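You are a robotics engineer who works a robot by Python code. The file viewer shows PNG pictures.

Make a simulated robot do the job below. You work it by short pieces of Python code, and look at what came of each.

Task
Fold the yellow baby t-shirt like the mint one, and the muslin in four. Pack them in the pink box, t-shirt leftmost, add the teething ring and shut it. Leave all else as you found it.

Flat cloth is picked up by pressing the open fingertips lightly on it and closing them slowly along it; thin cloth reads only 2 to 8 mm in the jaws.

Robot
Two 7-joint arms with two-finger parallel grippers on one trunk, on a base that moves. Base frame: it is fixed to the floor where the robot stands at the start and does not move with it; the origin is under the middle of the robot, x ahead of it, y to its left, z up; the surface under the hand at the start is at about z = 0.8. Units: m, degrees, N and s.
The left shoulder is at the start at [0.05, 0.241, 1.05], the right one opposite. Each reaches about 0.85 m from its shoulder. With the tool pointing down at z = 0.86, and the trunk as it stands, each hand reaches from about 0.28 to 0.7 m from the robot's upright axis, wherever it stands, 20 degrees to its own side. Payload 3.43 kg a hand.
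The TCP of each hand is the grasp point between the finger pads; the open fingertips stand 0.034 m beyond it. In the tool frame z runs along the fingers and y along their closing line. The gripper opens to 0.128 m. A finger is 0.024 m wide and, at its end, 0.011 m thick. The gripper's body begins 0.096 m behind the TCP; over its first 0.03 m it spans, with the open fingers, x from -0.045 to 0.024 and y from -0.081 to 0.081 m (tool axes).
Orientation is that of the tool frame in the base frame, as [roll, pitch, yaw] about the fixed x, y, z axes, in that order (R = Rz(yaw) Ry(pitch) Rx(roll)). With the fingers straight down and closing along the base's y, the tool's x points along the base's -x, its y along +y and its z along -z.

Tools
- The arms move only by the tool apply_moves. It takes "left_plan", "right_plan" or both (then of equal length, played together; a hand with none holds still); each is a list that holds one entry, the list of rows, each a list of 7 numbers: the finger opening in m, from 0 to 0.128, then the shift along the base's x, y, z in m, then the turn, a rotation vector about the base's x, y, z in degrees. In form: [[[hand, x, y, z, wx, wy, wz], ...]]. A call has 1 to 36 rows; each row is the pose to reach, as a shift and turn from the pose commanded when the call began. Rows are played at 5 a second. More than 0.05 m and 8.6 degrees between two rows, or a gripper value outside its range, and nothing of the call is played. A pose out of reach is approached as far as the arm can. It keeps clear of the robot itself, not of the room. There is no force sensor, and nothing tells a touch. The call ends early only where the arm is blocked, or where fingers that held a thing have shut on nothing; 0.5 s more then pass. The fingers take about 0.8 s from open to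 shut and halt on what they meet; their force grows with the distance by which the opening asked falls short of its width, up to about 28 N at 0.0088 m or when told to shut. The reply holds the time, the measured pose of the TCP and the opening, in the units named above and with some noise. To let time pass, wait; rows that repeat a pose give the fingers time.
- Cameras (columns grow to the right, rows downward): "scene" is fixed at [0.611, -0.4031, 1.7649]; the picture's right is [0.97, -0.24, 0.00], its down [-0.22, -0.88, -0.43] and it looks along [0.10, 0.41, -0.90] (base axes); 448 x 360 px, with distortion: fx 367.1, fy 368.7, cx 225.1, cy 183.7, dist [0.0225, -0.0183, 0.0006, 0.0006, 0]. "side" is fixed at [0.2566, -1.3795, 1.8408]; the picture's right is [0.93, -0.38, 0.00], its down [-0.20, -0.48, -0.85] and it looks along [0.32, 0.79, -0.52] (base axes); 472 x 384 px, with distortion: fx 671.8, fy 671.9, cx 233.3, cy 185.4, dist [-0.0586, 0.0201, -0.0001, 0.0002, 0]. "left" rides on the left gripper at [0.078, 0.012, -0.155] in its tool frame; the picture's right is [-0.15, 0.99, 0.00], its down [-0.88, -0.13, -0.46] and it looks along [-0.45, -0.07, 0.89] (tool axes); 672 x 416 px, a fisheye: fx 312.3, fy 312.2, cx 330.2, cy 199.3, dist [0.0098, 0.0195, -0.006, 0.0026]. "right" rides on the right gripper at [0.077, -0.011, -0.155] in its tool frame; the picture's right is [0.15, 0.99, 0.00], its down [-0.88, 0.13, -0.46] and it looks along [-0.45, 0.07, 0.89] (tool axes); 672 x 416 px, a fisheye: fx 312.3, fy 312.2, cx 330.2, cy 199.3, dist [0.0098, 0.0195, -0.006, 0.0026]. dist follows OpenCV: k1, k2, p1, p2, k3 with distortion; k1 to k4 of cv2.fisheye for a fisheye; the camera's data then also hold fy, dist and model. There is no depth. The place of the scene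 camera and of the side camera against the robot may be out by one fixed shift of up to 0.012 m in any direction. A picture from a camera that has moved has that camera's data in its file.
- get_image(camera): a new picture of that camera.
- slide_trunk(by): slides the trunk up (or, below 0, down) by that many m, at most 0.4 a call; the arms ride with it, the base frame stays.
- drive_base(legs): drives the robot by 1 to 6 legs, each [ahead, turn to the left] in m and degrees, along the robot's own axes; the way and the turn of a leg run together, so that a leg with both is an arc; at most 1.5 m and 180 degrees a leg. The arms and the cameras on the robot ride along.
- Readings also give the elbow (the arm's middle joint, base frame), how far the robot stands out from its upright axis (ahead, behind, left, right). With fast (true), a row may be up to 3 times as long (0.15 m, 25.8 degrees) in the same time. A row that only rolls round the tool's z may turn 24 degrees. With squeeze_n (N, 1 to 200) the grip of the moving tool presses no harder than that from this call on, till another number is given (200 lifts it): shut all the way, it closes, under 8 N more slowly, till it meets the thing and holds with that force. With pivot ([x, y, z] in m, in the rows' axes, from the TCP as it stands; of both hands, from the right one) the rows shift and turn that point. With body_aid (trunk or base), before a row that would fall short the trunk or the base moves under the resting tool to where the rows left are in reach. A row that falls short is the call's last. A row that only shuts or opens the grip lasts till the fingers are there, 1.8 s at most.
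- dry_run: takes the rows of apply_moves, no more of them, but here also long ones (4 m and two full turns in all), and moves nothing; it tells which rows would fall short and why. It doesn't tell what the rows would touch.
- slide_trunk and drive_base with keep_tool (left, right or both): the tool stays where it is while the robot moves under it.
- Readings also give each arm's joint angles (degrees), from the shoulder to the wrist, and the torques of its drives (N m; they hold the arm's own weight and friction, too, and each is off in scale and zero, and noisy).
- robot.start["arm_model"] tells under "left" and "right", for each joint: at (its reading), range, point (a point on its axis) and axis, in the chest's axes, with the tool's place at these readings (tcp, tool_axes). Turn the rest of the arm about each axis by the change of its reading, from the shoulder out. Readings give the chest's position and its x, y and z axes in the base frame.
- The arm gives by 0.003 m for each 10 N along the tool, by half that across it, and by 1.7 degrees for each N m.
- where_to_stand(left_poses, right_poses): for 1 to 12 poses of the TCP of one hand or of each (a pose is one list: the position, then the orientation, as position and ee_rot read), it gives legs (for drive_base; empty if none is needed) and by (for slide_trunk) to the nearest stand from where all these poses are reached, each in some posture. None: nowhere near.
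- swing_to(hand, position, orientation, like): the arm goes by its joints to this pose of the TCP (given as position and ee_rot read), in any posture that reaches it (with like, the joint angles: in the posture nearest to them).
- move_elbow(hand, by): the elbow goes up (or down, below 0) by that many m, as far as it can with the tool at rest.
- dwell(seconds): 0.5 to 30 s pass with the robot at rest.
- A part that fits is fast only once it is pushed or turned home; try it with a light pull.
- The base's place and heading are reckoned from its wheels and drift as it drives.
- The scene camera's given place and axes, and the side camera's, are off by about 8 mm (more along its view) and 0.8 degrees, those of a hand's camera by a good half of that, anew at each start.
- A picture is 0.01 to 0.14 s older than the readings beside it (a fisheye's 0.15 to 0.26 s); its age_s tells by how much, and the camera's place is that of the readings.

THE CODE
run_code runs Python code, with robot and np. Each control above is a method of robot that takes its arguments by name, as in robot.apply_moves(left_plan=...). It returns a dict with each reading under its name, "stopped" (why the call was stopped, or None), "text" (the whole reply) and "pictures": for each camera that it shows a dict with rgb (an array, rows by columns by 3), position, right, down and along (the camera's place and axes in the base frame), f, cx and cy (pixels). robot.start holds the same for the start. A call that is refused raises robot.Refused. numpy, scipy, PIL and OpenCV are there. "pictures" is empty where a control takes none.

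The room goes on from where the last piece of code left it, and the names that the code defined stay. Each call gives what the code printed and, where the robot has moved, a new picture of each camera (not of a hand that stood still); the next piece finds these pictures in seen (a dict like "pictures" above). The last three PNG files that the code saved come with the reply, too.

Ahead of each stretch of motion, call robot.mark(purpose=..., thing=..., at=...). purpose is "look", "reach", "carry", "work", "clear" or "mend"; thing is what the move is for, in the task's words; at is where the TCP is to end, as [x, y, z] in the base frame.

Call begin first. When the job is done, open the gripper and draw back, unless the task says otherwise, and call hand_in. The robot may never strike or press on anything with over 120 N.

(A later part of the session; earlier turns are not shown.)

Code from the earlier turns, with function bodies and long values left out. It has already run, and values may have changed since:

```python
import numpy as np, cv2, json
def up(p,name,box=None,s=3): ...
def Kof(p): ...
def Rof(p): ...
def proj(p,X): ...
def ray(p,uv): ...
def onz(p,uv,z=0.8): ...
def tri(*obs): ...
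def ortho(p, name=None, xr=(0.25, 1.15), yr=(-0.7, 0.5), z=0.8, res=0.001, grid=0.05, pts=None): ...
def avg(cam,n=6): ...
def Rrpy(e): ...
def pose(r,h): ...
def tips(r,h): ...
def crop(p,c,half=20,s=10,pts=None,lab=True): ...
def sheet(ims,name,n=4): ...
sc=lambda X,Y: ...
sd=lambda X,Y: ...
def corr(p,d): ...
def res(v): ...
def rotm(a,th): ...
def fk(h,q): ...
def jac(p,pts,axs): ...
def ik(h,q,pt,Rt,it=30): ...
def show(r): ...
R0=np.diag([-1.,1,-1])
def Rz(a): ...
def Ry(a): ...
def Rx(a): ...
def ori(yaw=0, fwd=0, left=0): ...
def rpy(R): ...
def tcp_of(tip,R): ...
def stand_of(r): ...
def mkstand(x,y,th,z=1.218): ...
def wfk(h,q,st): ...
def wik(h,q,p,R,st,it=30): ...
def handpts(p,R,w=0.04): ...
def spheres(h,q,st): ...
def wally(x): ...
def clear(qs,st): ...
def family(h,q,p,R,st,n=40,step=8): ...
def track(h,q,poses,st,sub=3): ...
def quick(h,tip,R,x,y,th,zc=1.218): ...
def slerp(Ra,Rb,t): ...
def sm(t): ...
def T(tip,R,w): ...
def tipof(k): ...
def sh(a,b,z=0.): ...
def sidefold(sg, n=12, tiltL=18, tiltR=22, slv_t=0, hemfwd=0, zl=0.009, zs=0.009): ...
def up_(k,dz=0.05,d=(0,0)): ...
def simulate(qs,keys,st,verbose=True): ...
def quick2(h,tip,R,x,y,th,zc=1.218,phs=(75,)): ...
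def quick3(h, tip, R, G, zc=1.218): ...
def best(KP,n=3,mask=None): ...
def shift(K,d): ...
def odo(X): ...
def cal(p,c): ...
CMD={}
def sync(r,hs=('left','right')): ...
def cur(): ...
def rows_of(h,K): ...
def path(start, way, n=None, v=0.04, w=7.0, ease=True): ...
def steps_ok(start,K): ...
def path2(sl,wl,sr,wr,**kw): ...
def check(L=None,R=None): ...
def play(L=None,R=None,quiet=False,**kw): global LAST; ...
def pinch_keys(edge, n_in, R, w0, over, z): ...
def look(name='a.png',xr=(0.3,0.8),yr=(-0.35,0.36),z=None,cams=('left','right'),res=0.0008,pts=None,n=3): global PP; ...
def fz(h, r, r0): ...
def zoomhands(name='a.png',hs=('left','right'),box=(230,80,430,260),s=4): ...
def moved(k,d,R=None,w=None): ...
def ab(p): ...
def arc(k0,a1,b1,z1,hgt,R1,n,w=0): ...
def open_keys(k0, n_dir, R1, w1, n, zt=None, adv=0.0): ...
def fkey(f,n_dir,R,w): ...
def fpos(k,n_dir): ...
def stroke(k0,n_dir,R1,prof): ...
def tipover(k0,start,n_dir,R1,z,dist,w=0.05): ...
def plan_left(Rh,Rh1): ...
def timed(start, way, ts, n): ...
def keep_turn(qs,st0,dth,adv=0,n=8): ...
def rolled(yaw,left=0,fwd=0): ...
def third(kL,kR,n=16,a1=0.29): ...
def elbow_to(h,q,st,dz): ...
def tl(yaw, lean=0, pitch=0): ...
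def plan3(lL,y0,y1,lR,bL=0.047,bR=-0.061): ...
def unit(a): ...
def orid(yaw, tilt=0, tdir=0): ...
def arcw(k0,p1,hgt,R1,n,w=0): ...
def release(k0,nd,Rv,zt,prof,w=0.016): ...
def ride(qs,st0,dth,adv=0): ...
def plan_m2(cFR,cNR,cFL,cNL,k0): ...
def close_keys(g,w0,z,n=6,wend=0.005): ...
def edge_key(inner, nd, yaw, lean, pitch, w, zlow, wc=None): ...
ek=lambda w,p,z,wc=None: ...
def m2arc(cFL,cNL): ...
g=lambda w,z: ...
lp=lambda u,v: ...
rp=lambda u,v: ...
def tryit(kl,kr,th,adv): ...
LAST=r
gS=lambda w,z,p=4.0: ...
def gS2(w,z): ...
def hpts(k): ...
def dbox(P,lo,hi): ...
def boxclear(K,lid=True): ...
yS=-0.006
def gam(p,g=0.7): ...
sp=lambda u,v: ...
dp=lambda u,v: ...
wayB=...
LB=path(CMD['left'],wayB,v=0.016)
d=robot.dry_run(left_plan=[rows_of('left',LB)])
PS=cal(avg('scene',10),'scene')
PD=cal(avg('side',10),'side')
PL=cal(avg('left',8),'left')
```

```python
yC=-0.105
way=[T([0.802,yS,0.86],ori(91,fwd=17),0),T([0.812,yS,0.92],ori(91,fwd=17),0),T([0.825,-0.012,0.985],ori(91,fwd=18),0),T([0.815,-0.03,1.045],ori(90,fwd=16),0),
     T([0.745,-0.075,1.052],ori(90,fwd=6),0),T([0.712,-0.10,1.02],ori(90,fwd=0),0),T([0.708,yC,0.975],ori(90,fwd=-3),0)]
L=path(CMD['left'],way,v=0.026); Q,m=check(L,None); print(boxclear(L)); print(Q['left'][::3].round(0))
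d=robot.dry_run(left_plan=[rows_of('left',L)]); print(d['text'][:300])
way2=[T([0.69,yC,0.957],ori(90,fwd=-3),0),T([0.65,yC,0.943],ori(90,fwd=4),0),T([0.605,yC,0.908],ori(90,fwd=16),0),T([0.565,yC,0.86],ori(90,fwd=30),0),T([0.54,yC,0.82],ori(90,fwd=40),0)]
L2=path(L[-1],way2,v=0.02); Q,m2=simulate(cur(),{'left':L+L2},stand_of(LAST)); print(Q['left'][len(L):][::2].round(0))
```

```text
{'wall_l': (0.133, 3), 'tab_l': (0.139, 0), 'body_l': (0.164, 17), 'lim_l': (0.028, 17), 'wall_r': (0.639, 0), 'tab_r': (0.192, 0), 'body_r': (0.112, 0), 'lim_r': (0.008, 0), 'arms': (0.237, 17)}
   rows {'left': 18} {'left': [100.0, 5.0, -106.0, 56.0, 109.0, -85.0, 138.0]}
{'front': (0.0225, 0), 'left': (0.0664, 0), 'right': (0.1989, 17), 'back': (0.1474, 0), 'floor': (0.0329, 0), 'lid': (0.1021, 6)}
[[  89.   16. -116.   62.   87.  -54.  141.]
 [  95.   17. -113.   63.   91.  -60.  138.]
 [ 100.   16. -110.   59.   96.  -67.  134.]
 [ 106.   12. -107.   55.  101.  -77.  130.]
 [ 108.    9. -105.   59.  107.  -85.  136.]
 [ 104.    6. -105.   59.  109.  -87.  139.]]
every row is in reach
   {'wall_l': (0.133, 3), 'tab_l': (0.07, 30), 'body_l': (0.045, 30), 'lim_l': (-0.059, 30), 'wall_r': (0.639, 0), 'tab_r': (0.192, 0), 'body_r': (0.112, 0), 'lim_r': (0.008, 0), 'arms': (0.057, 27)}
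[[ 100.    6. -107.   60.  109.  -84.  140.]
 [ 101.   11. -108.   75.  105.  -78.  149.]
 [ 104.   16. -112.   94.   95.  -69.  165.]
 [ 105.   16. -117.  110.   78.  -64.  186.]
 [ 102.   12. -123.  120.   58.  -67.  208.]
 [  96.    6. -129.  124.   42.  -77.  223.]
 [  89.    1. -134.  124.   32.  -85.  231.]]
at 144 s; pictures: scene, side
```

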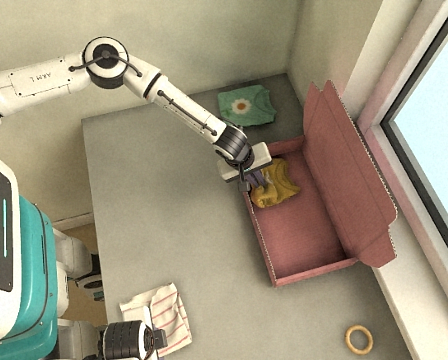

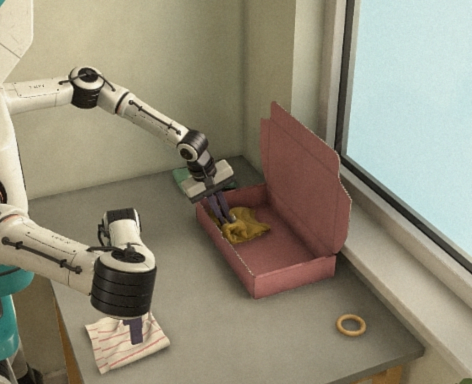

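```python
def laypath(p0,az,pend,drag=0.165,lean=0):
    u=np.array([*unit(az)[:2],0.]); S=[(0,1.02,0),(0.003,0.975,0),(0.02,0.957,0),(0.06,0.943,0.12),(0.105,0.908,0.4),(0.142,0.86,0.75),(drag,0.82,1)]
    def Rr(f): return Rz(az)@Ry(-pend*f)@Rx(-lean*f)@Rz(90)@R0
    return [T([*(np.array([*p0,0.])-u*s)[:2],z],Rr(f),0) for s,z,f in S]
for p0,az,pend,lean in [((0.71,-0.10),0,10,0),((0.71,-0.12),-15,20,0),((0.705,-0.13),-20,25,0),((0.70,-0.15),-25,30,0),((0.70,-0.16),-30,35,0),((0.705,-0.13),-20,25,10),((0.705,-0.13),-20,25,-10)]:
    w2=laypath(p0,az,pend,lean=lean)
    K=path(CMD['left'],way[:4]+[T([0.75,(p0[1]-0.03)/2,1.052],ori(90+az/2,fwd=6),0)]+w2,v=0.024)
    Q,m2=simulate(cur(),{'left':K},stand_of(LAST),verbose=False); print(p0,az,pend,lean,tipof(K[-1]).round(3),Q['left'][-1].round(0),Q['left'][:,6].max().round(0),{k:m2[k][0] for k in('wall_l','body_l','arms','tab_l')})
```

```text
(0.71, -0.1) 0 10 0 [ 0.545 -0.1    0.82 ] [  95.   14. -123.  111.   72.  -60.  192.] 192.0 {'wall_l': 0.133, 'body_l': 0.154, 'arms': 0.073, 'tab_l': 0.136}
(0.71, -0.12) -15 20 0 [ 0.551 -0.077  0.82 ] [  93.   23. -125.  121.   50.  -61.  187.] 187.0 {'wall_l': 0.1, 'body_l': 0.141, 'arms': 0.101, 'tab_l': 0.117}
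(0.705, -0.13) -20 25 0 [ 0.55  -0.074  0.82 ] [  90.   27. -125.  125.   39.  -62.  186.] 186.0 {'wall_l': 0.079, 'body_l': 0.124, 'arms': 0.11, 'tab_l': 0.106}
(0.7, -0.15) -25 30 0 [ 0.55 -0.08  0.82] [  87.   30. -126.  127.   29.  -62.  185.] 185.0 {'wall_l': 0.066, 'body_l': 0.111, 'arms': 0.109, 'tab_l': 0.094}
(0.7, -0.16) -30 35 0 [ 0.557 -0.078  0.82 ] [  82.   36. -124.  128.   19.  -58.  179.] 179.0 {'wall_l': 0.037, 'body_l': 0.111, 'arms': 0.118, 'tab_l': 0.082}
(0.705, -0.13) -20 25 10 [ 0.55  -0.074  0.82 ] [  86.   39. -122.  125.   40.  -49.  174.] 174.0 {'wall_l': 0.026, 'body_l': 0.148, 'arms': 0.135, 'tab_l': 0.1}
(0.705, -0.13) -20 25 -10 [ 0.55  -0.074  0.82 ] [  93.   14. -128.  123.   45.  -71.  196.] 196.0 {'wall_l': 0.126, 'body_l': 0.107, 'arms': 0.084, 'tab_l': 0.1}
at 144 s; pictures: none, as the robot has not moved
```

```python
st=stand_of(LAST)
def runK(K,q0,st,tag):
    Q,m2=simulate({'left':q0,'right':cur()['right']},{'left':K},st,verbose=False); el=np.array([wfk('left',q,st)[2][3] for q in Q['left']])
    print(tag,Q['left'][-1].round(0),'q7max',Q['left'][:,6].max().round(0),'q2min',Q['left'][:,1].min().round(0),'elbow end',el[-1].round(3),{k:m2[k][0] for k in('wall_l','body_l','arms','tab_l','lim_l')}); return Q
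for dz in(0,-0.06,-0.12):
    q0=elbow_to('left',cur()['left'],st,dz) if dz else cur()['left']
    print(dz,q0.round(0),wfk('left',q0,st)[2][3].round(3))
    for p0,az,pend,lean in [((0.71,-0.10),0,10,0),((0.71,-0.10),0,25,0),((0.71,-0.12),-15,20,5),((0.705,-0.13),-20,15,10)]:
        K=path(CMD['left'],way[:4]+[T([0.75,(p0[1]-0.03)/2,1.052],ori(90+az/2,fwd=6),0)]+laypath(p0,az,pend,lean=lean),v=0.024)
        runK(K,q0,st,(p0,az,pend,lean))
K=path(CMD['left'],way[:4]+[T([0.75,-0.065,1.052],ori(90,fwd=6),0)]+laypath((0.71,-0.10),0,25),v=0.03); print(len(K))
print(robot.dry_run(left_plan=[rows_of('left',K)])['text'][:500])
```

```text
0 [  88.   15. -117.   61.   86.  -52.  142.] [0.503 0.163 1.202]
((0.71, -0.1), 0, 10, 0) [  95.   14. -123.  111.   72.  -60.  192.] q7max 192.0 q2min 7.0 elbow end [0.504 0.157 1.243] {'wall_l': 0.133, 'body_l': 0.154, 'arms': 0.073, 'tab_l': 0.136, 'lim_l': -0.02}
((0.71, -0.1), 0, 25, 0) [  94.   10. -127.  120.   49.  -69.  214.] q7max 214.0 q2min 7.0 elbow end [0.508 0.136 1.234] {'wall_l': 0.133, 'body_l': 0.11, 'arms': 0.063, 'tab_l': 0.106, 'lim_l': -0.042}
((0.71, -0.12), -15, 20, 5) [  91.   29. -123.  122.   49.  -56.  182.] q7max 182.0 q2min 4.0 elbow end [0.478 0.232 1.218] {'wall_l': 0.071, 'body_l': 0.146, 'arms': 0.116, 'tab_l': 0.114, 'lim_l': -0.01}
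((0.705, -0.13), -20, 15, 10) [  90.   35. -120.  118.   62.  -49.  161.] q7max 161.0 q2min 3.0 elbow end [0.463 0.259 1.215] {'wall_l': 0.045, 'body_l': 0.158, 'arms': 0.136, 'tab_l': 0.121, 'lim_l': 0.011}
-0.06 [ 74.  18. -89.  61.  65. -65. 138.] [0.488 0.176 1.141]
((0.71, -0.1), 0, 10, 0) [ 70.  23. -96. 111.  58. -84. 180.] q7max 180.0 q2min 8.0 elbow end [0.475 0.197 1.124] {'wall_l': 0.106, 'body_l': 0.154, 'arms': 0.073, 'tab_l': 0.136, 'lim_l': -0.008}
((0.71, -0.1), 0, 25, 0) [  69.   22. -104.  120.   38.  -88.  194.] q7max 194.0 q2min 8.0 elbow end [0.473 0.194 1.115] {'wall_l': 0.104, 'body_l': 0.11, 'arms': 0.063, 'tab_l': 0.106, 'lim_l': -0.022}
((0.71, -0.12), -15, 20, 5) [ 65.  37. -96. 122.  44. -73. 165.] q7max 165.0 q2min 4.0 elbow end [0.434 0.265 1.115] {'wall_l': 0.037, 'body_l': 0.146, 'arms': 0.116, 'tab_l': 0.114, 'lim_l': 0.007}
((0.705, -0.13), -20, 15, 10) [ 64.  40. -91. 118.  57. -68. 149.] q7max 149.0 q2min 3.0 elbow end [0.422 0.281 1.116] {'wall_l': 0.021, 'body_l': 0.164, 'arms': 0.136, 'tab_l': 0.121, 'lim_l': 0.015}
-0.12 [ 60.  15. -62.  61.  44. -76. 129.] [0.468 0.16  1.082]
((0.71, -0.1), 0, 10, 0) [  45.   19.  -69.  111.   41. -103.  164.] q7max 164.0 q2min 2.0 elbow end [0.416 0.181 1.018] {'wall_l': 0.121, 'body_l': 0.154, 'arms': 0.073, 'tab_l': 0.136, 'lim_l': 0.001}
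((0.71, -0.1), 0, 25, 0) [  43.   22.  -79.  120.   22. -100.  172.] q7max 172.0 q2min 2.0 elbow end [0.402 0.195 1.012] {'wall_l': 0.107, 'body_l': 0.106, 'arms': 0.063, 'tab_l': 0.106, 'lim_l': -0.0}
((0.71, -0.12), -15, 20, 5) [ 38.  33. -67. 122.  35. -88. 147.] q7max 147.0 q2min -0.0 elbow end [0.372 0.249 1.018] {'wall_l': 0.052, 'body_l': 0.143, 'arms': 0.116, 'tab_l': 0.114, 'lim_l': 0.003}
((0.705, -0.13), -20, 15, 10) [ 37.  35. -60. 118.  47. -86. 134.] q7max 136.0 q2min -1.0 elbow end [0.367 0.257 1.02 ] {'wall_l': 0.044, 'body_l': 0.152, 'arms': 0.136, 'tab_l': 0.121, 'lim_l': 0.003}
24
every row is in reach
at 144 s; pictures: scene, side
```

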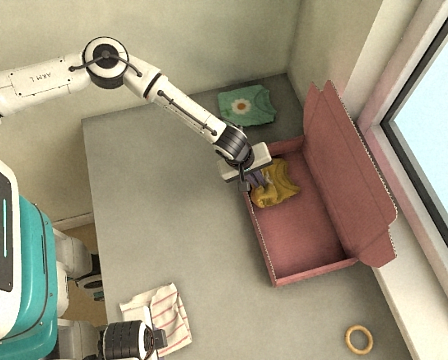

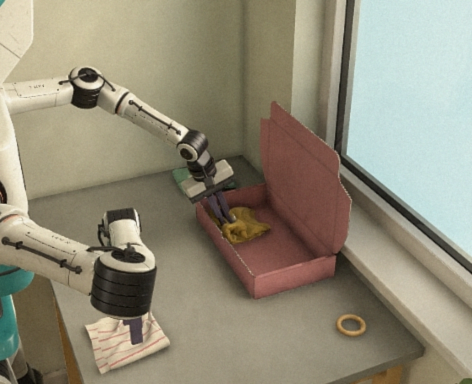

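```python
way=[T([0.802,yS,0.86],ori(91,fwd=17),0),T([0.812,yS,0.92],ori(91,fwd=17),0),T([0.825,-0.012,0.985],ori(91,fwd=18),0),T([0.815,-0.03,1.047],ori(90,fwd=16),0),
     T([0.745,-0.07,1.055],ori(90,fwd=6),0),T([0.712,-0.095,1.02],ori(90,fwd=0),0),T([0.706,-0.10,0.982],ori(90,fwd=-4),0)]
L=path(CMD['left'],way,v=0.026); Q,m=check(L,None); print(boxclear(L))
robot.mark(purpose='mend',thing='yellow baby t-shirt',at=[float(v) for v in L[-1][0]])
r=play(L,None)
PS=cal(avg('scene',6),'scene'); PD=cal(avg('side',6),'side')
up(gam(PD),'a.png',box=(140,130,300,290),s=6)
up(gam(PS),'b.png',box=(160,110,320,270),s=6)
```

```text
{'wall_l': (0.133, 3), 'tab_l': (0.139, 0), 'body_l': (0.165, 17), 'lim_l': (0.028, 17), 'wall_r': (0.639, 0), 'tab_r': (0.192, 0), 'body_r': (0.112, 0), 'lim_r': (0.008, 0), 'arms': (0.243, 17)}
   rows {'left': 18} {'left': [101.0, 5.0, -106.0, 56.0, 110.0, -87.0, 137.0]}
{'front': (0.0225, 0), 'left': (0.0664, 0), 'right': (0.2071, 17), 'back': (0.1474, 0), 'floor': (0.0327, 0), 'lid': (0.1023, 6)}
   left err mm [-0.4  0.2 -0.6] tip [ 0.7057 -0.0999  0.9814] w 0.0067 tq [17.1, -0.01, 4.32, -1.36, 0.11, 0.05, 0.08]
at 150 s; pictures: scene, left, side, a.png, b.png
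```

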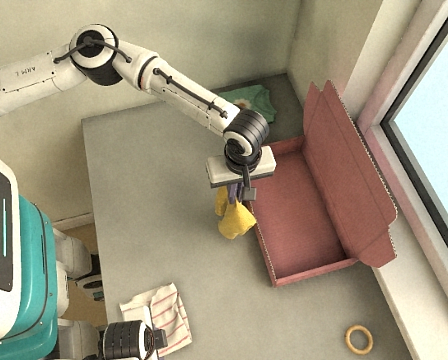

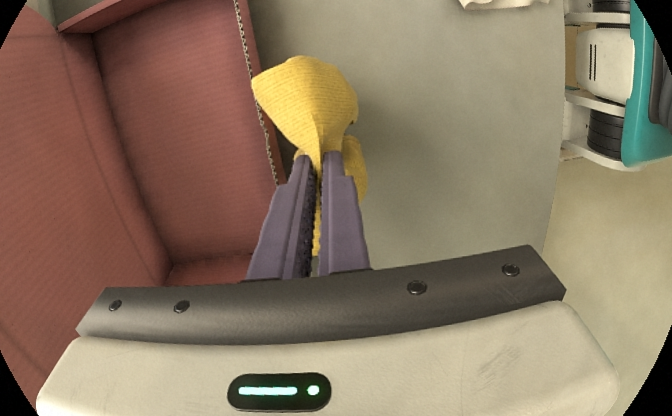

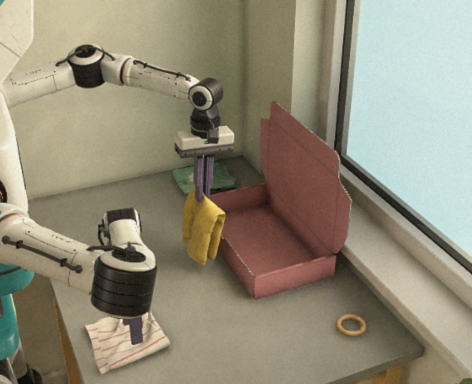

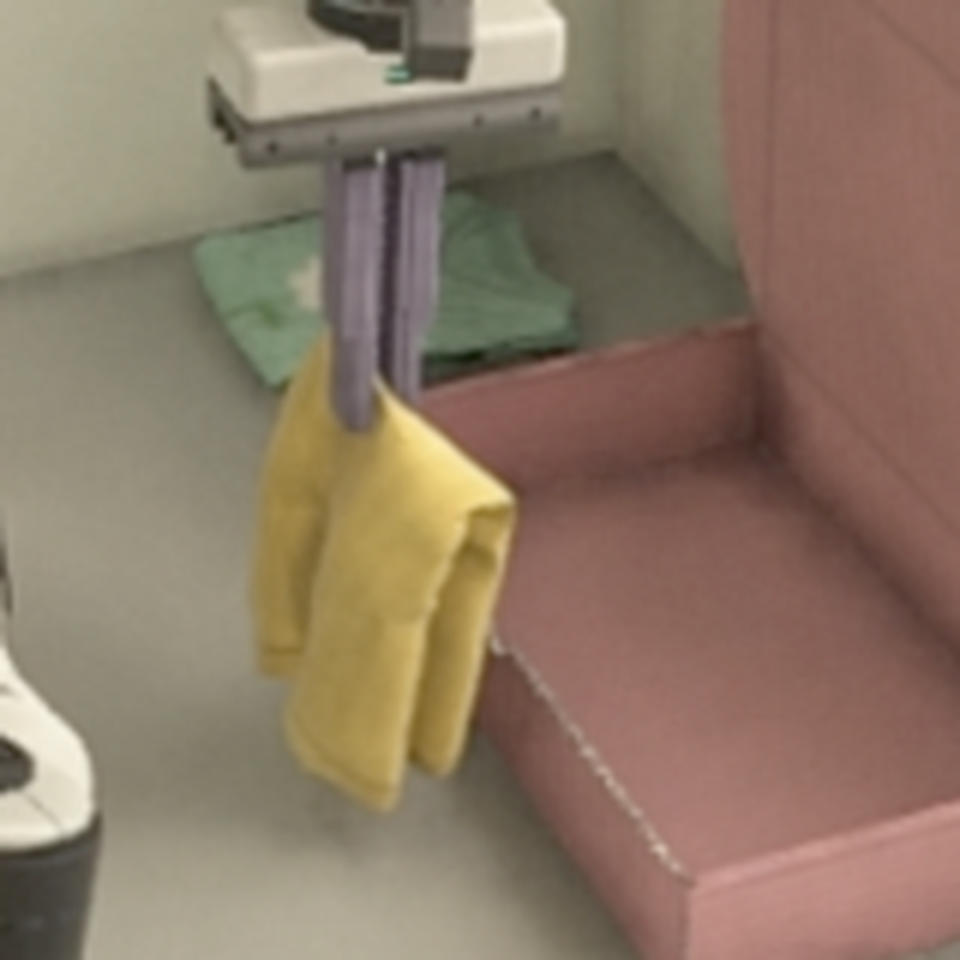

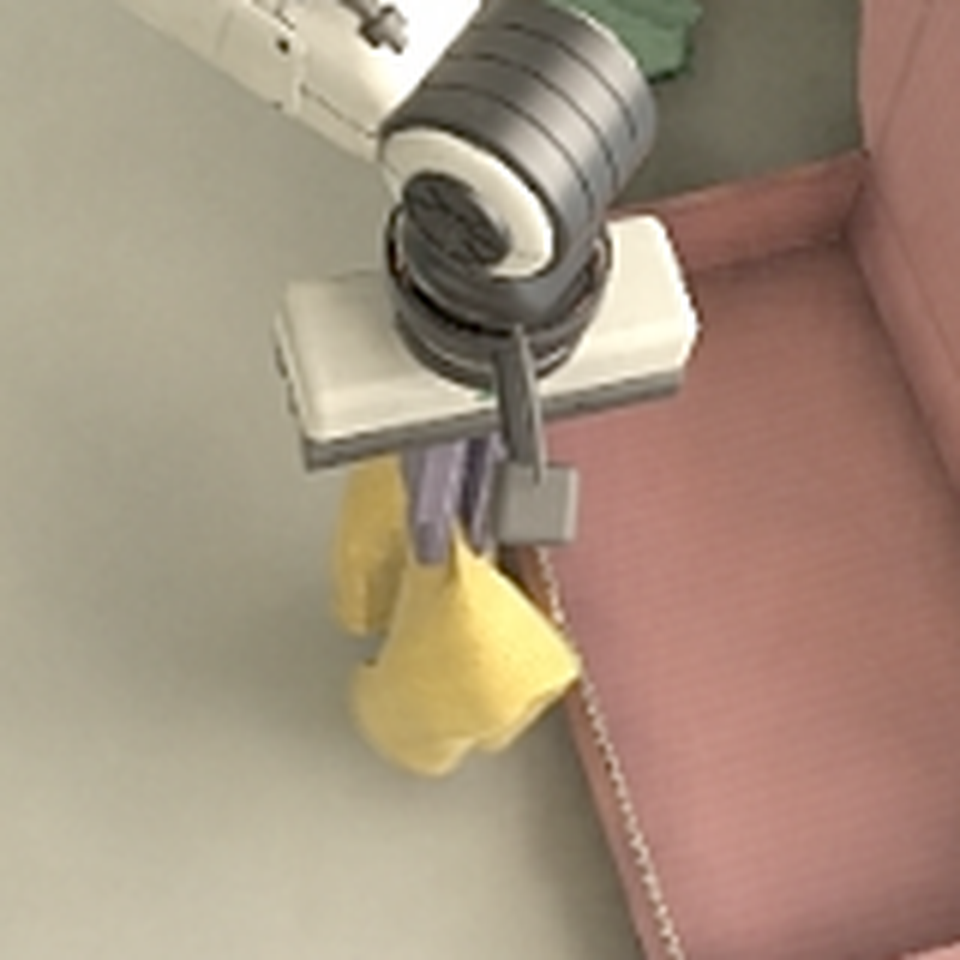

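```python
w2=[T([0.688,-0.10,0.960],ori(90,fwd=-5),0),T([0.65,-0.10,0.947],ori(90,fwd=-3),0),T([0.605,-0.10,0.913],ori(90,fwd=3),0),T([0.565,-0.10,0.865],ori(90,fwd=11),0),T([0.543,-0.10,0.832],ori(90,fwd=18),0),T([0.528,-0.10,0.818],ori(90,fwd=22),0)]
L=path(CMD['left'],w2,v=0.017); Q,m=check(L,None)
d=robot.dry_run(left_plan=[rows_of('left',L)]); print(d['text'][:300])
if 'every row' in d['text']:
    robot.mark(purpose='mend',thing='yellow baby t-shirt',at=[float(v) for v in L[-1][0]])
    r=play(L,None); show(r)
    look('a.png',(0.45,0.76),(-0.24,0.04),0.81,('left','scene'),0.0005)
    up(gam(avg('side',6)),'b.png',box=(110,190,260,320),s=6)
```

```text
{'wall_l': (0.132, 9), 'tab_l': (0.11, 16), 'body_l': (0.105, 16), 'lim_l': (-0.041, 16), 'wall_r': (0.639, 0), 'tab_r': (0.191, 0), 'body_r': (0.112, 0), 'lim_r': (0.008, 0), 'arms': (0.062, 15)}
   rows {'left': 17} {'left': [93.0, 11.0, -126.0, 121.0, 51.0, -69.0, 213.0]}
every row is in reach
   left err mm [-0.1  0.1  0.3] tip [ 0.5278 -0.0999  0.8182] w 0.0067 tq [9.17, -1.59, 3.56, 2.56, -0.17, 0.05, 0.04]
t 155.1 stopped None base [0.1597, -0.1501, 1.3] chest [0.1565, -0.1511, 1.2266] out [0.39, 0.28, 0.4, 0.56]
  left [0.5152, -0.0999, 0.8498] [-158.2, -0.1, -89.9] w 0.0067 q [41.9, 22.1, -77.9, 121.0, 24.8, -101.8, 172.4] elb [0.399, 0.194, 1.01] tq [9.17, -1.59, 3.56, 2.56, -0.17, 0.05, 0.04]
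  right [0.4577, -0.3588, 0.8992] [179.8, 0.0, -179.0] w 0.0506 q [92.8, 57.7, -115.3, 136.3, -106.0, 73.1, -99.2] elb [0.398, -0.64, 1.227] tq [7.64, -0.61, 4.65, 0.19, -0.21, 0.02, 0.11]
at 155 s; pictures: scene, left, side, a.png, b.png
```

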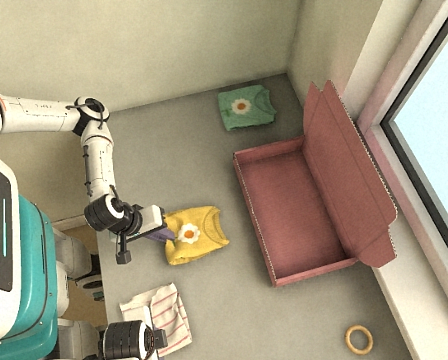

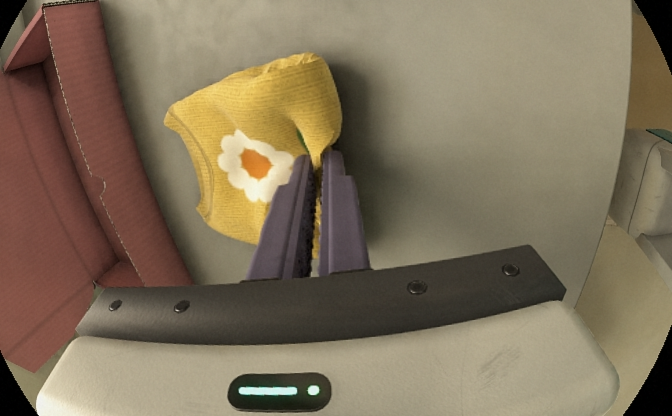

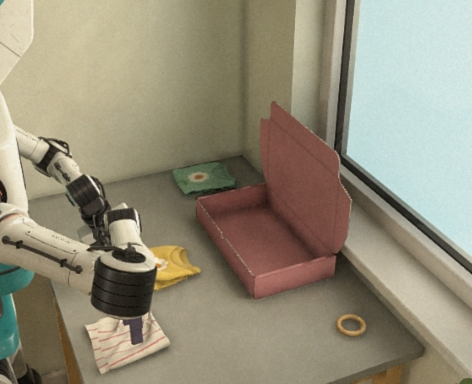

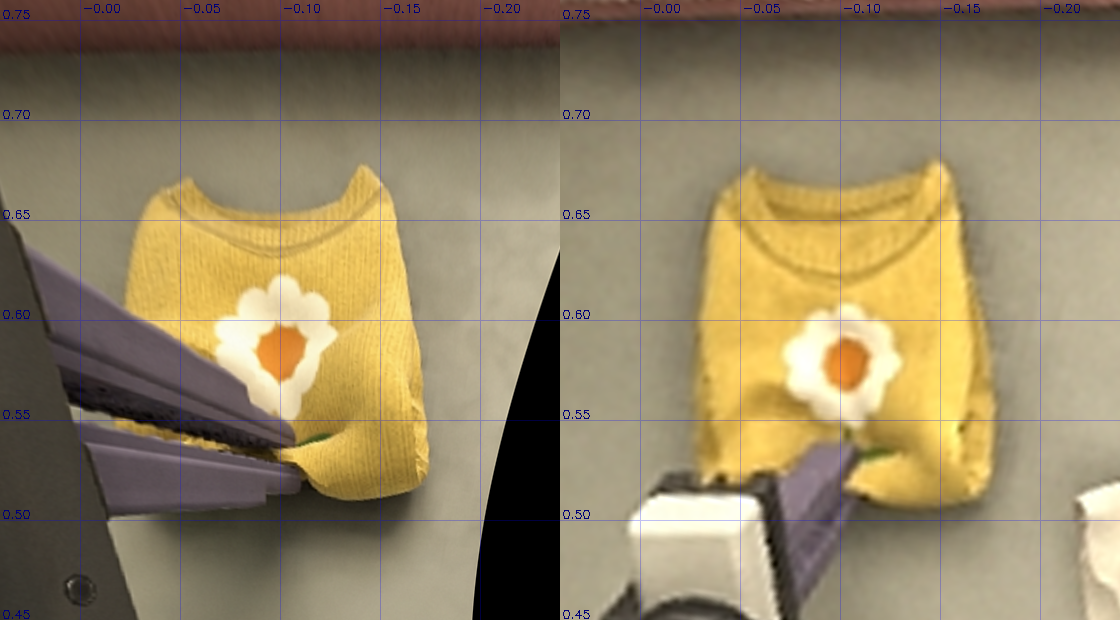

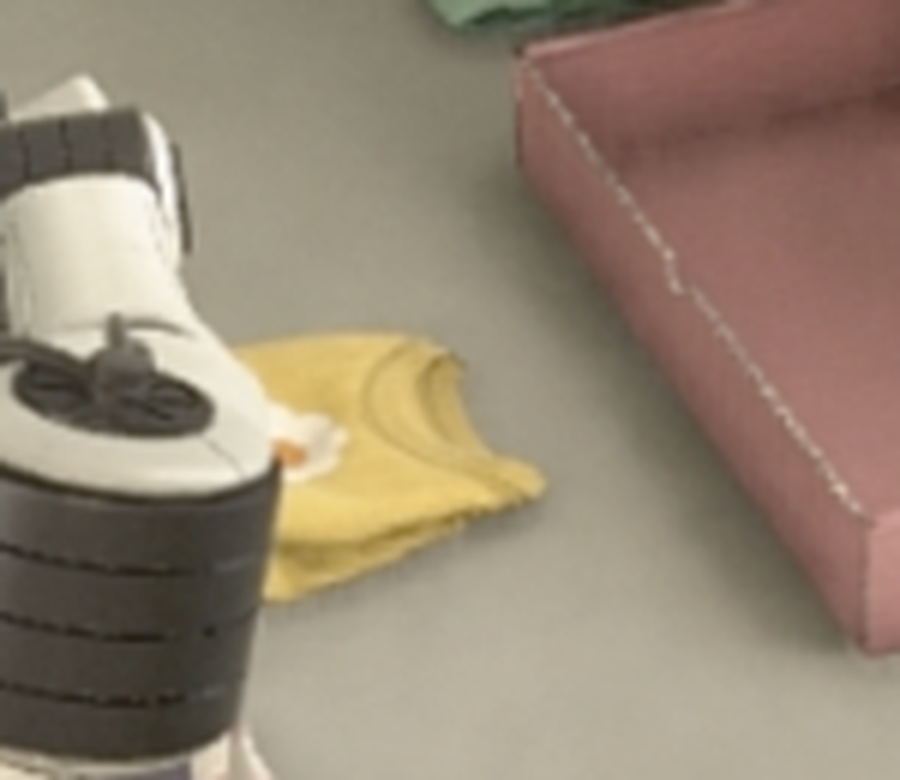

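```python
nd=np.array([-1.,0,0]); k0=CMD['left']
K=open_keys(k0,nd,ori(89,fwd=12),0.026,3,0.824,0.003); f=fpos(K[-1],nd)
K+=[fkey(f+[-0.011,0,0.001],nd,ori(88,fwd=6),0.026),fkey(f+[-0.022,0,0.003],nd,ori(86,fwd=1),0.026),fkey(f+[-0.028,0,0.018],nd,ori(80,fwd=0),0.03)]
K+=path(K[-1],[T([0.50,-0.085,0.89],ori(58),0.045)],n=3,ease=False)
Q,m=check(K,None)
d=robot.dry_run(left_plan=[rows_of('left',K)]); print(d['text'][:300])
if 'every row' in d['text']:
    robot.mark(purpose='clear',thing='yellow baby t-shirt',at=[float(v) for v in K[-1][0]])
    r=play(K,None); show(r)
    look('a.png',(0.45,0.76),(-0.24,0.04),0.815,('left','scene'),0.0005)
```

```text
{'wall_l': (0.11, 0), 'tab_l': (0.118, 0), 'body_l': (0.111, 0), 'lim_l': (0.001, 0), 'wall_r': (0.639, 0), 'tab_r': (0.191, 0), 'body_r': (0.112, 0), 'lim_r': (0.008, 0), 'arms': (0.062, 1)}
   rows {'left': 9} {'left': [53.0, 21.0, -66.0, 117.0, 62.0, -112.0, 140.0]}
every row is in reach
   left err mm [-0.8 -0.3  0.2] tip [ 0.4991 -0.0853  0.8902] w 0.0446 tq [11.94, -0.62, 4.79, 1.47, 0.19, -0.12, 0.05]
t 157.3 stopped None base [0.1597, -0.1501, 1.3] chest [0.1565, -0.1511, 1.226] out [0.41, 0.28, 0.41, 0.56]
  left [0.4992, -0.0853, 0.9242] [179.8, -0.1, -122.0] w 0.0446 q [60.6, 23.7, -72.9, 117.0, 67.7, -105.4, 143.0] elb [0.456, 0.203, 1.088] tq [11.94, -0.62, 4.79, 1.47, 0.19, -0.12, 0.05]
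  right [0.4576, -0.3589, 0.8989] [179.8, 0.0, -179.0] w 0.0506 q [92.8, 57.7, -115.2, 136.3, -105.9, 73.1, -99.2] elb [0.398, -0.64, 1.226] tq [8.36, 0.17, 5.33, 0.59, -0.01, 0.17, 0.1]
at 157 s; pictures: scene, left, side, a.png
```

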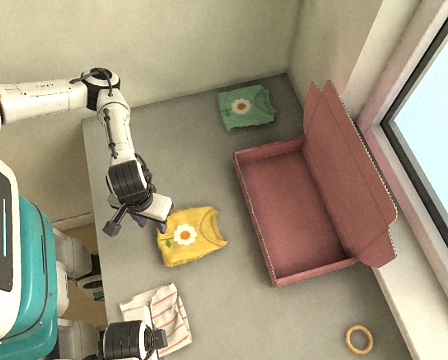

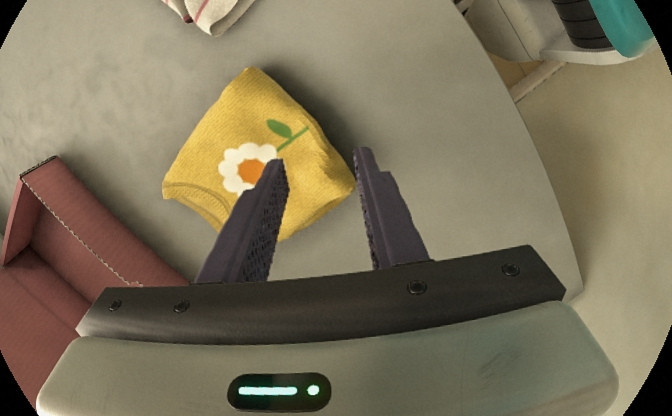

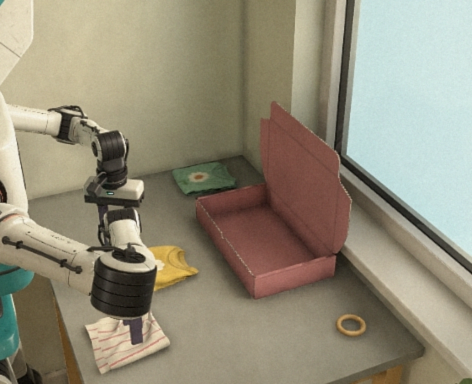

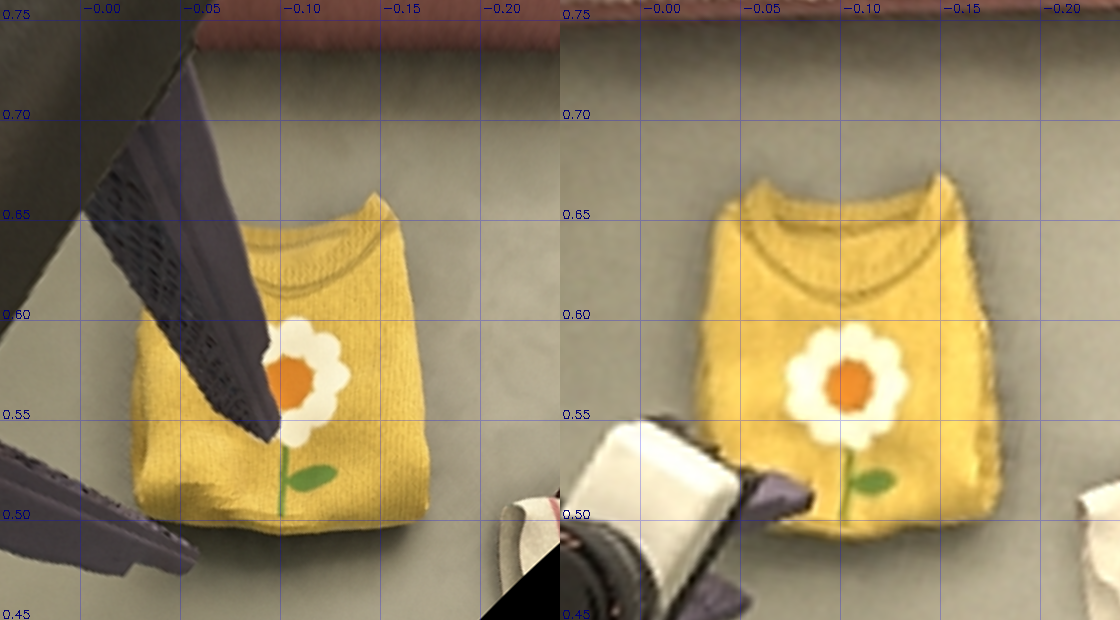

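```python
def R2(p,l,az=0): return Rz(az)@Ry(-p)@Rx(l)@Rz(-90)@R0
lL,lR=-9,13
def both(c,z,p,az=0,w=0,sp=0.049,l=(None,None)):
    u=Rz(az)@np.array([0,1.,0]); c=np.array([*c,z])
    return T(c+u*sp,R2(p,lL if l[0] is None else l[0],az),w),T(c-u*sp,R2(p,lR if l[1] is None else l[1],az),w)
kl,kr=both((0.512,-0.102),0.872,3,w=0.045)
L=path(CMD['left'],[T([0.50,-0.06,0.89],R2(1,-4,75),0.045),kl],w=8.2,ease=False); n=len(L)
R=timed(CMD['right'],[T([0.48,-0.29,0.885],R2(1,4,50),0.047),kr],[n*0.5,n],n)
Q,m=check(L,R); qs={h:Q[h][-1] for h in Q}
for dth in(5,8):
    q1,st1=keep_turn(qs,stand_of(LAST),dth)
    seq=[both((0.515,-0.102),0.805,5,w=0.045),both((0.53,-0.102),0.805,12),both((0.56,-0.102),0.88,12),both((0.63,-0.095),0.96,15),both((0.70,-0.06),1.025,22),both((0.84,-0.01),1.025,38),both((0.925,-0.002),0.99,50,1.5),both((0.945,-0.002),0.94,52,1.5),both((0.87,-0.003),0.91,40,1.5),both((0.805,-0.005),0.822,20,1.5)]
    KL=path(kl,[s[0] for s in seq],n=60); KR=path(kr,[s[1] for s in seq],n=60)
    Q2,m2=simulate(q1,{'left':KL,'right':KR},st1); print(Q2['left'][::10].round(0),Q2['left'][-1].round(0)); print(Q2['right'][::10].round(0),Q2['right'][-1].round(0)); print(boxclear(KL),boxclear(KR))
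```

```text
   {'wall_l': (0.02, 18), 'tab_l': (0.193, 18), 'body_l': (0.106, 7), 'lim_l': (0.01, 0), 'wall_r': (0.453, 18), 'tab_r': (0.19, 18), 'body_r': (0.104, 3), 'lim_r': (0.008, 0), 'arms': (0.027, 18)}
   rows {'left': 19, 'right': 19} {'left': [71.0, 41.0, -88.0, 123.0, 71.0, -80.0, -9.0], 'right': [84.0, 27.0, -101.0, 118.0, -106.0, 67.0, 4.0]}
   {'wall_l': (0.024, 12), 'tab_l': (0.114, 9), 'body_l': (0.144, 7), 'lim_l': (0.026, 0), 'wall_r': (0.364, 39), 'tab_r': (0.11, 9), 'body_r': (0.128, 7), 'lim_r': (0.02, 44), 'arms': (0.027, 30)}
[[ 71.  34. -89. 118.  70. -79. -12.]
 [ 66.  34. -94. 117.  54. -73. -10.]
 [ 81.  32. -82. 109.  73. -82. -21.]
 [ 86.  34. -79.  92.  70. -74. -39.]
 [ 78.  23. -80.  63.  54. -44. -50.]
 [ 73.  26. -82.  68.  58. -50. -48.]] [ 70.  21. -83.  58.  71. -59. -58.]
[[  82.   32. -103.  121. -110.   66.    9.]
 [  77.   31. -108.  120. -128.   64.   14.]
 [  93.   32.  -97.  113. -104.   71.   -2.]
 [  98.   18.  -95.   88. -108.   68.  -12.]
 [  88.    3. -101.   52. -126.   44.  -21.]
 [  83.    5. -102.   58. -121.   47.  -20.]] [  76.    1.  -97.   46. -104.   53.  -36.]
{'front': (0.0149, 59), 'left': (0.0084, 59), 'right': (0.2692, 20), 'back': (0.0664, 45), 'floor': (-0.0021, 7), 'lid': (0.0101, 43)} {'front': (0.015, 59), 'left': (0.1197, 54), 'right': (0.1592, 59), 'back': (0.0655, 45), 'floor': (-0.0029, 7), 'lid': (0.0096, 43)}
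   {'wall_l': (0.027, 12), 'tab_l': (0.114, 9), 'body_l': (0.149, 7), 'lim_l': (0.029, 0), 'wall_r': (0.364, 39), 'tab_r': (0.11, 9), 'body_r': (0.124, 7), 'lim_r': (0.02, 0), 'arms': (0.027, 30)}
[[ 71.  30. -89. 115.  70. -79. -15.]
 [ 66.  31. -94. 114.  55. -73. -12.]
 [ 81.  28. -82. 105.  73. -81. -23.]
 [ 86.  29. -79.  89.  70. -74. -41.]
 [ 79.  18. -80.  57.  56. -43. -53.]
 [ 74.  21. -82.  63.  59. -49. -52.]] [ 71.  15. -82.  52.  72. -59. -62.]
[[  82.   36. -104.  124. -112.   66.   11.]
 [  77.   34. -109.  122. -129.   65.   16.]
 [  93.   36.  -97.  116. -105.   71.    0.]
 [  98.   22.  -96.   92. -109.   69.  -10.]
 [  89.    8. -102.   58. -129.   46.  -17.]
 [  84.   10. -102.   63. -123.   48.  -16.]] [  77.    6.  -98.   53. -105.   52.  -32.]
{'front': (0.0149, 59), 'left': (0.0084, 59), 'right': (0.2692, 20), 'back': (0.0664, 45), 'floor': (-0.0021, 7), 'lid': (0.0101, 43)} {'front': (0.015, 59), 'left': (0.1197, 54), 'right': (0.1592, 59), 'back': (0.0655, 45), 'floor': (-0.0029, 7), 'lid': (0.0096, 43)}
at 157 s; pictures: none, as the robot has not moved
```

```python
lL,lR=-6,14
kl,kr=both((0.512,-0.102),0.868,3,w=0.045)
L=path(CMD['left'],[T([0.50,-0.065,0.89],R2(1,-2,75),0.045),kl],w=8.2,ease=False); n=len(L)
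R=timed(CMD['right'],[T([0.48,-0.29,0.885],R2(1,5,48),0.047),kr],[n*0.5,n],n)
Q,m=check(L,R); qs={h:Q[h][-1] for h in Q}
l2=(-4,20)
seq=[both((0.515,-0.102),0.805,5,w=0.045),both((0.53,-0.102),0.805,12),both((0.56,-0.102),0.88,12),both((0.63,-0.095),0.96,15),both((0.70,-0.06),1.025,22),both((0.84,-0.015),1.025,38,l=(-5,17)),both((0.925,-0.007),0.99,52,1.5,l=l2),both((0.945,-0.007),0.94,55,1.5,l=l2),both((0.87,-0.008),0.91,42,1.5,l=l2),both((0.807,-0.009),0.825,22,1.5,l=l2)]
KL=path(kl,[s[0] for s in seq],n=60); KR=path(kr,[s[1] for s in seq],n=60)
Q2,m2=simulate(qs,{'left':KL,'right':KR},stand_of(LAST)); print(Q2['left'][:,3].min(),Q2['right'][30:].round(0)[::3],Q2['right'][-1].round(0)); print(boxclear(KL),boxclear(KR))
print(robot.dry_run(left_plan=[rows_of('left',L)],right_plan=[rows_of('right',R)])['text'][:300])
```

```text
{'wall_l': (0.032, 18), 'tab_l': (0.19, 18), 'body_l': (0.111, 7), 'lim_l': (0.01, 0), 'wall_r': (0.456, 18), 'tab_r': (0.185, 18), 'body_r': (0.106, 3), 'lim_r': (0.008, 0), 'arms': (0.02, 18)}
   rows {'left': 19, 'right': 19} {'left': [71.0, 38.0, -88.0, 122.0, 70.0, -83.0, -7.0], 'right': [83.0, 28.0, -102.0, 118.0, -107.0, 66.0, 4.0]}
   {'wall_l': (0.027, 29), 'tab_l': (0.115, 8), 'body_l': (0.136, 7), 'lim_l': (0.022, 13), 'wall_r': (0.385, 35), 'tab_r': (0.103, 59), 'body_r': (0.133, 6), 'lim_r': (0.016, 44), 'arms': (0.019, 24)}
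63.253752904460455 [[  97.   13.  -94.   83. -107.   65.  -17.]
 [  95.    8.  -95.   73. -111.   58.  -22.]
 [  92.    5.  -96.   63. -115.   50.  -26.]
 [  87.    1.  -98.   51. -120.   38.  -31.]
 [  81.   -4.  -99.   38. -123.   27.  -34.]
 [  78.   -6.  -99.   34. -120.   26.  -38.]
 [  80.    1. -100.   52. -123.   35.  -28.]
 [  80.    3.  -99.   55. -116.   39.  -31.]
 [  78.    2.  -98.   53. -110.   42.  -35.]
 [  76.    0.  -96.   48. -104.   45.  -42.]] [  74.   -2.  -95.   43. -100.   46.  -47.]
{'front': (0.0161, 59), 'left': (0.0173, 59), 'right': (0.2689, 20), 'back': (0.067, 44), 'floor': (-0.0015, 6), 'lid': (0.0113, 43)} {'front': (0.0155, 59), 'left': (0.1245, 58), 'right': (0.1397, 59), 'back': (0.0639, 45), 'floor': (-0.0032, 6), 'lid': (0.0087, 43)}
every row is in reach
at 157 s; pictures: scene, side
```

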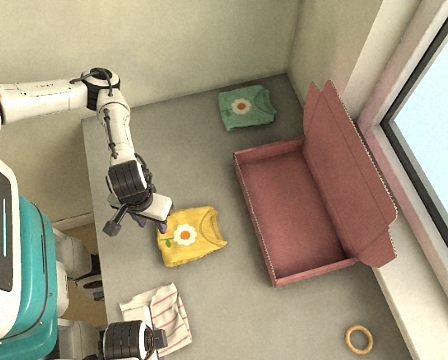

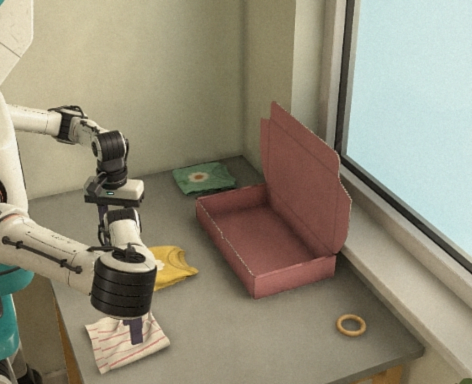

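```python
ndS=np.array([1.,0,0]); yG={'left':-0.054,'right':-0.150}; lG={'left':-6,'right':14}; w0=0.046
def gB(h,w,z):
    p=5.5+7.5*np.clip((w0-w)/0.034,0,1)
    return fkey([0.535,yG[h],z+0.012*abs(np.sin(np.radians(lG[h])))],-ndS,R2(p,lG[h]),w)
n=24
L=timed(CMD['left'],[T([0.50,-0.065,0.89],R2(1,-2,76),w0),T([0.511,-0.055,0.868],R2(5,-6,3),w0),gB('left',w0,0.835),gB('left',w0,0.812),gB('left',w0,0.8055)],[9,18.5,20.5,22.5,24],n)
R=timed(CMD['right'],[T([0.48,-0.29,0.885],R2(1,5,48),w0),T([0.511,-0.153,0.868],R2(5,14,0),w0),gB('right',w0,0.835),gB('right',w0,0.812),gB('right',w0,0.8055)],[9,18.5,20.5,22.5,24],n)
Q,m=check(L,R)
assert m['arms'][0]>0.014
robot.mark(purpose='reach',thing='yellow baby t-shirt',at=[float(v) for v in L[-1][0]])
r=play(L,R)
for h in('left','right'): print(tips(r,h).round(4))
look('a.png',(0.45,0.70),(-0.22,0.02),0.812,('left','right'),0.0004)
```

```text
{'wall_l': (0.033, 19), 'tab_l': (0.125, 23), 'body_l': (0.111, 7), 'lim_l': (0.01, 0), 'wall_r': (0.455, 22), 'tab_r': (0.12, 23), 'body_r': (0.106, 3), 'lim_r': (0.008, 0), 'arms': (0.018, 19)}
   rows {'left': 24, 'right': 24} {'left': [66.0, 37.0, -95.0, 119.0, 59.0, -76.0, -6.0], 'right': [76.0, 26.0, -107.0, 115.0, -119.0, 62.0, 7.0]}
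   left err mm [ 0.7 -0.3  2.4] tip [ 0.513  -0.0544  0.807 ] w 0.0446 tq [8.88, 1.16, 2.81, 0.69, 0.21, 0.05, 0.06]
   right err mm [-0.4  0.5  1.2] tip [ 0.5118 -0.1495  0.8074] w 0.0475 tq [9.58, 0.17, 4.55, 0.86, -0.2, -0.04, 0.12]
[[ 0.4907 -0.0663  0.806 ]
 [ 0.4797 -0.0663  0.8049]
 [ 0.4909 -0.0424  0.8034]
 [ 0.48   -0.0424  0.8023]
 [ 0.535  -0.0664  0.8105]
 [ 0.546  -0.0664  0.8116]
 [ 0.5353 -0.0425  0.8079]
 [ 0.5463 -0.0425  0.809 ]]
[[ 0.4885 -0.1612  0.8021]
 [ 0.4775 -0.1612  0.801 ]
 [ 0.4878 -0.1379  0.8079]
 [ 0.4769 -0.1379  0.8068]
 [ 0.5357 -0.1611  0.8069]
 [ 0.5467 -0.1611  0.808 ]
 [ 0.5351 -0.1378  0.8126]
 [ 0.5461 -0.1378  0.8137]]
at 163 s; pictures: scene, right, left, side, a.png
```

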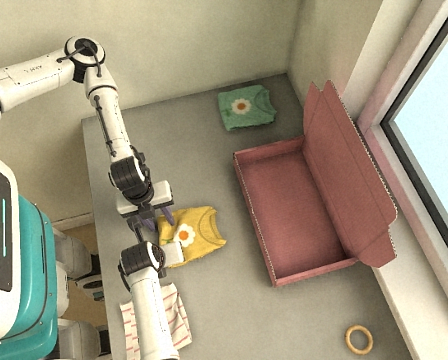

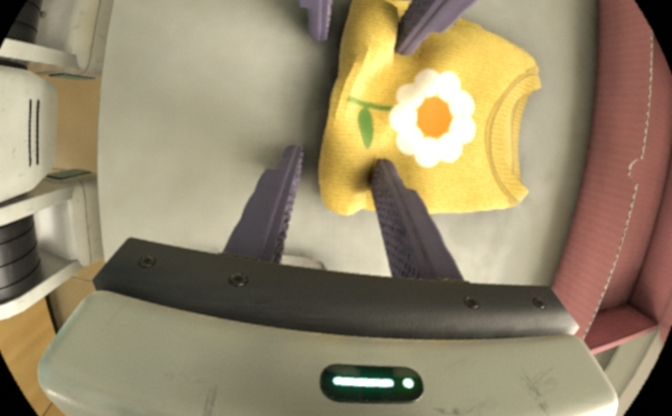

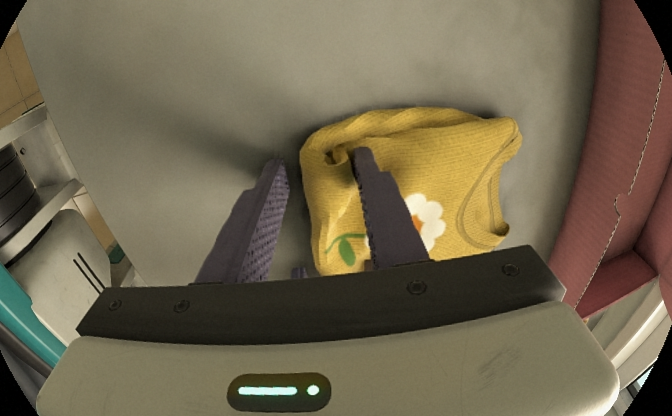

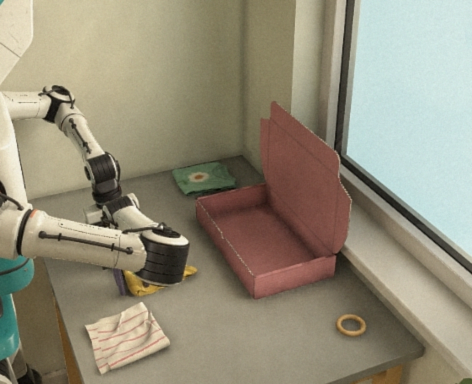

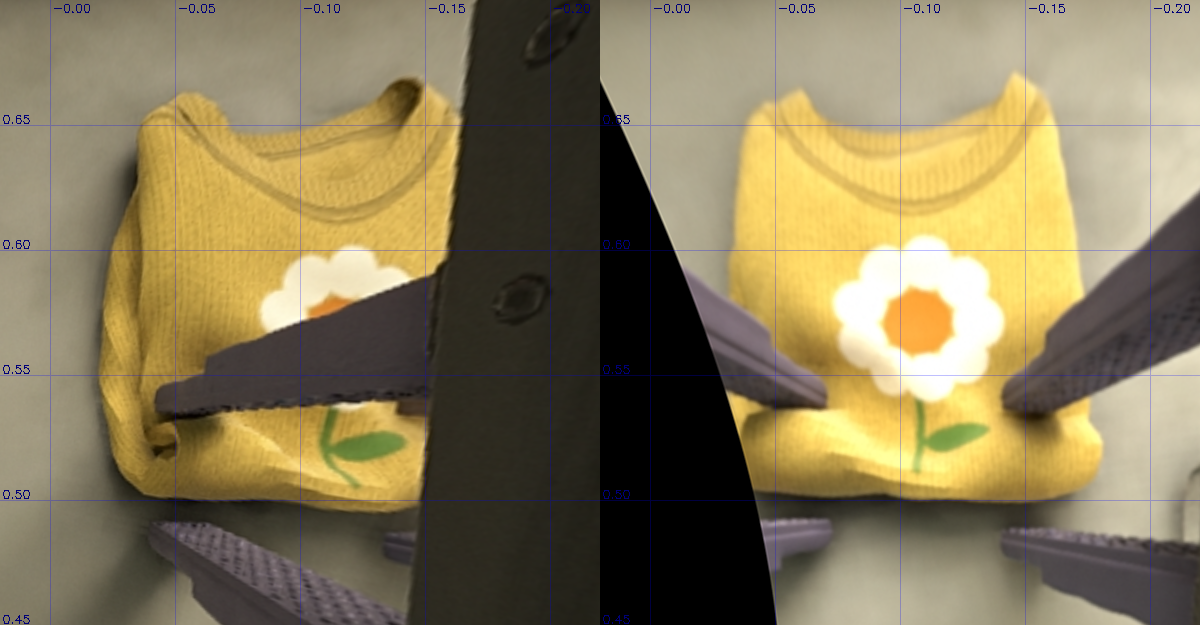

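```python
KK={}
for h,z in(('left',0.8053),('right',0.8045)):
    K=close_keys(lambda w,z_:gB(h,w,z_),w0,z,n=8,wend=0.012); t0=tipof(K[-1])
    K+=[T(t0+d_,R2(13,lG[h]),0) for d_ in([0.001,0,0.008],[0.003,0,0.022],[0.008,0,0.042])]
    KK[h]=K
Q,m=check(KK['left'],KK['right'])
robot.mark(purpose='carry',thing='yellow baby t-shirt',at=[float(v) for v in KK['left'][-1][0]])
r=play(KK['left'],KK['right'])
zoomhands('a.png',box=(220,0,560,290),s=2.6)
```

```text
{'wall_l': (0.032, 12), 'tab_l': (0.113, 8), 'body_l': (0.133, 8), 'lim_l': (0.02, 12), 'wall_r': (0.455, 8), 'tab_r': (0.107, 8), 'body_r': (0.131, 8), 'lim_r': (0.025, 12), 'arms': (0.018, 1)}
   rows {'left': 13, 'right': 13} {'left': [71.0, 38.0, -95.0, 124.0, 56.0, -78.0, -2.0], 'right': [81.0, 27.0, -105.0, 119.0, -123.0, 66.0, 10.0]}
   left err mm [-0.3 -0.1  0.5] tip [ 0.5368 -0.0539  0.8477] w 0.0074 tq [10.91, -0.33, 4.89, 0.91, -0.27, -0.01, 0.05]
   right err mm [ 0.2 -0.2  0.4] tip [ 0.5373 -0.1502  0.8485] w 0.0086 tq [10.48, -0.58, 6.27, 0.41, -0.52, -0.16, 0.1]
Traceback (most recent call last):
  File "code102", line 9, in <module>
    zoomhands('a.png',box=(220,0,560,290),s=2.6)
    ~~~~~~~~~^^^^^^^^^^^^^^^^^^^^^^^^^^^^^^^^^^^
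  File "code24", line 7, in zoomhands
    ims=[np.array(Image.fromarray(avg(h,2)['rgb']).crop(box).resize(((box[2]-box[0])*s,(box[3]-box[1])*s),Image.BICUBIC)) for h in hs]; sheet(ims,name,2)
                  ~~~~~~~~~~~~~~~~~~~~~~~~~~~~~~~~~~~~~~~~~~~~~~~~~^^^^^^^^^^^^^^^^^^^^^^^^^^^^^^^^^^^^^^^^^^^^^^^^^^^^^
TypeError: 'float' object cannot be interpreted as an integer
at 166 s; pictures: scene, right, left, side
```

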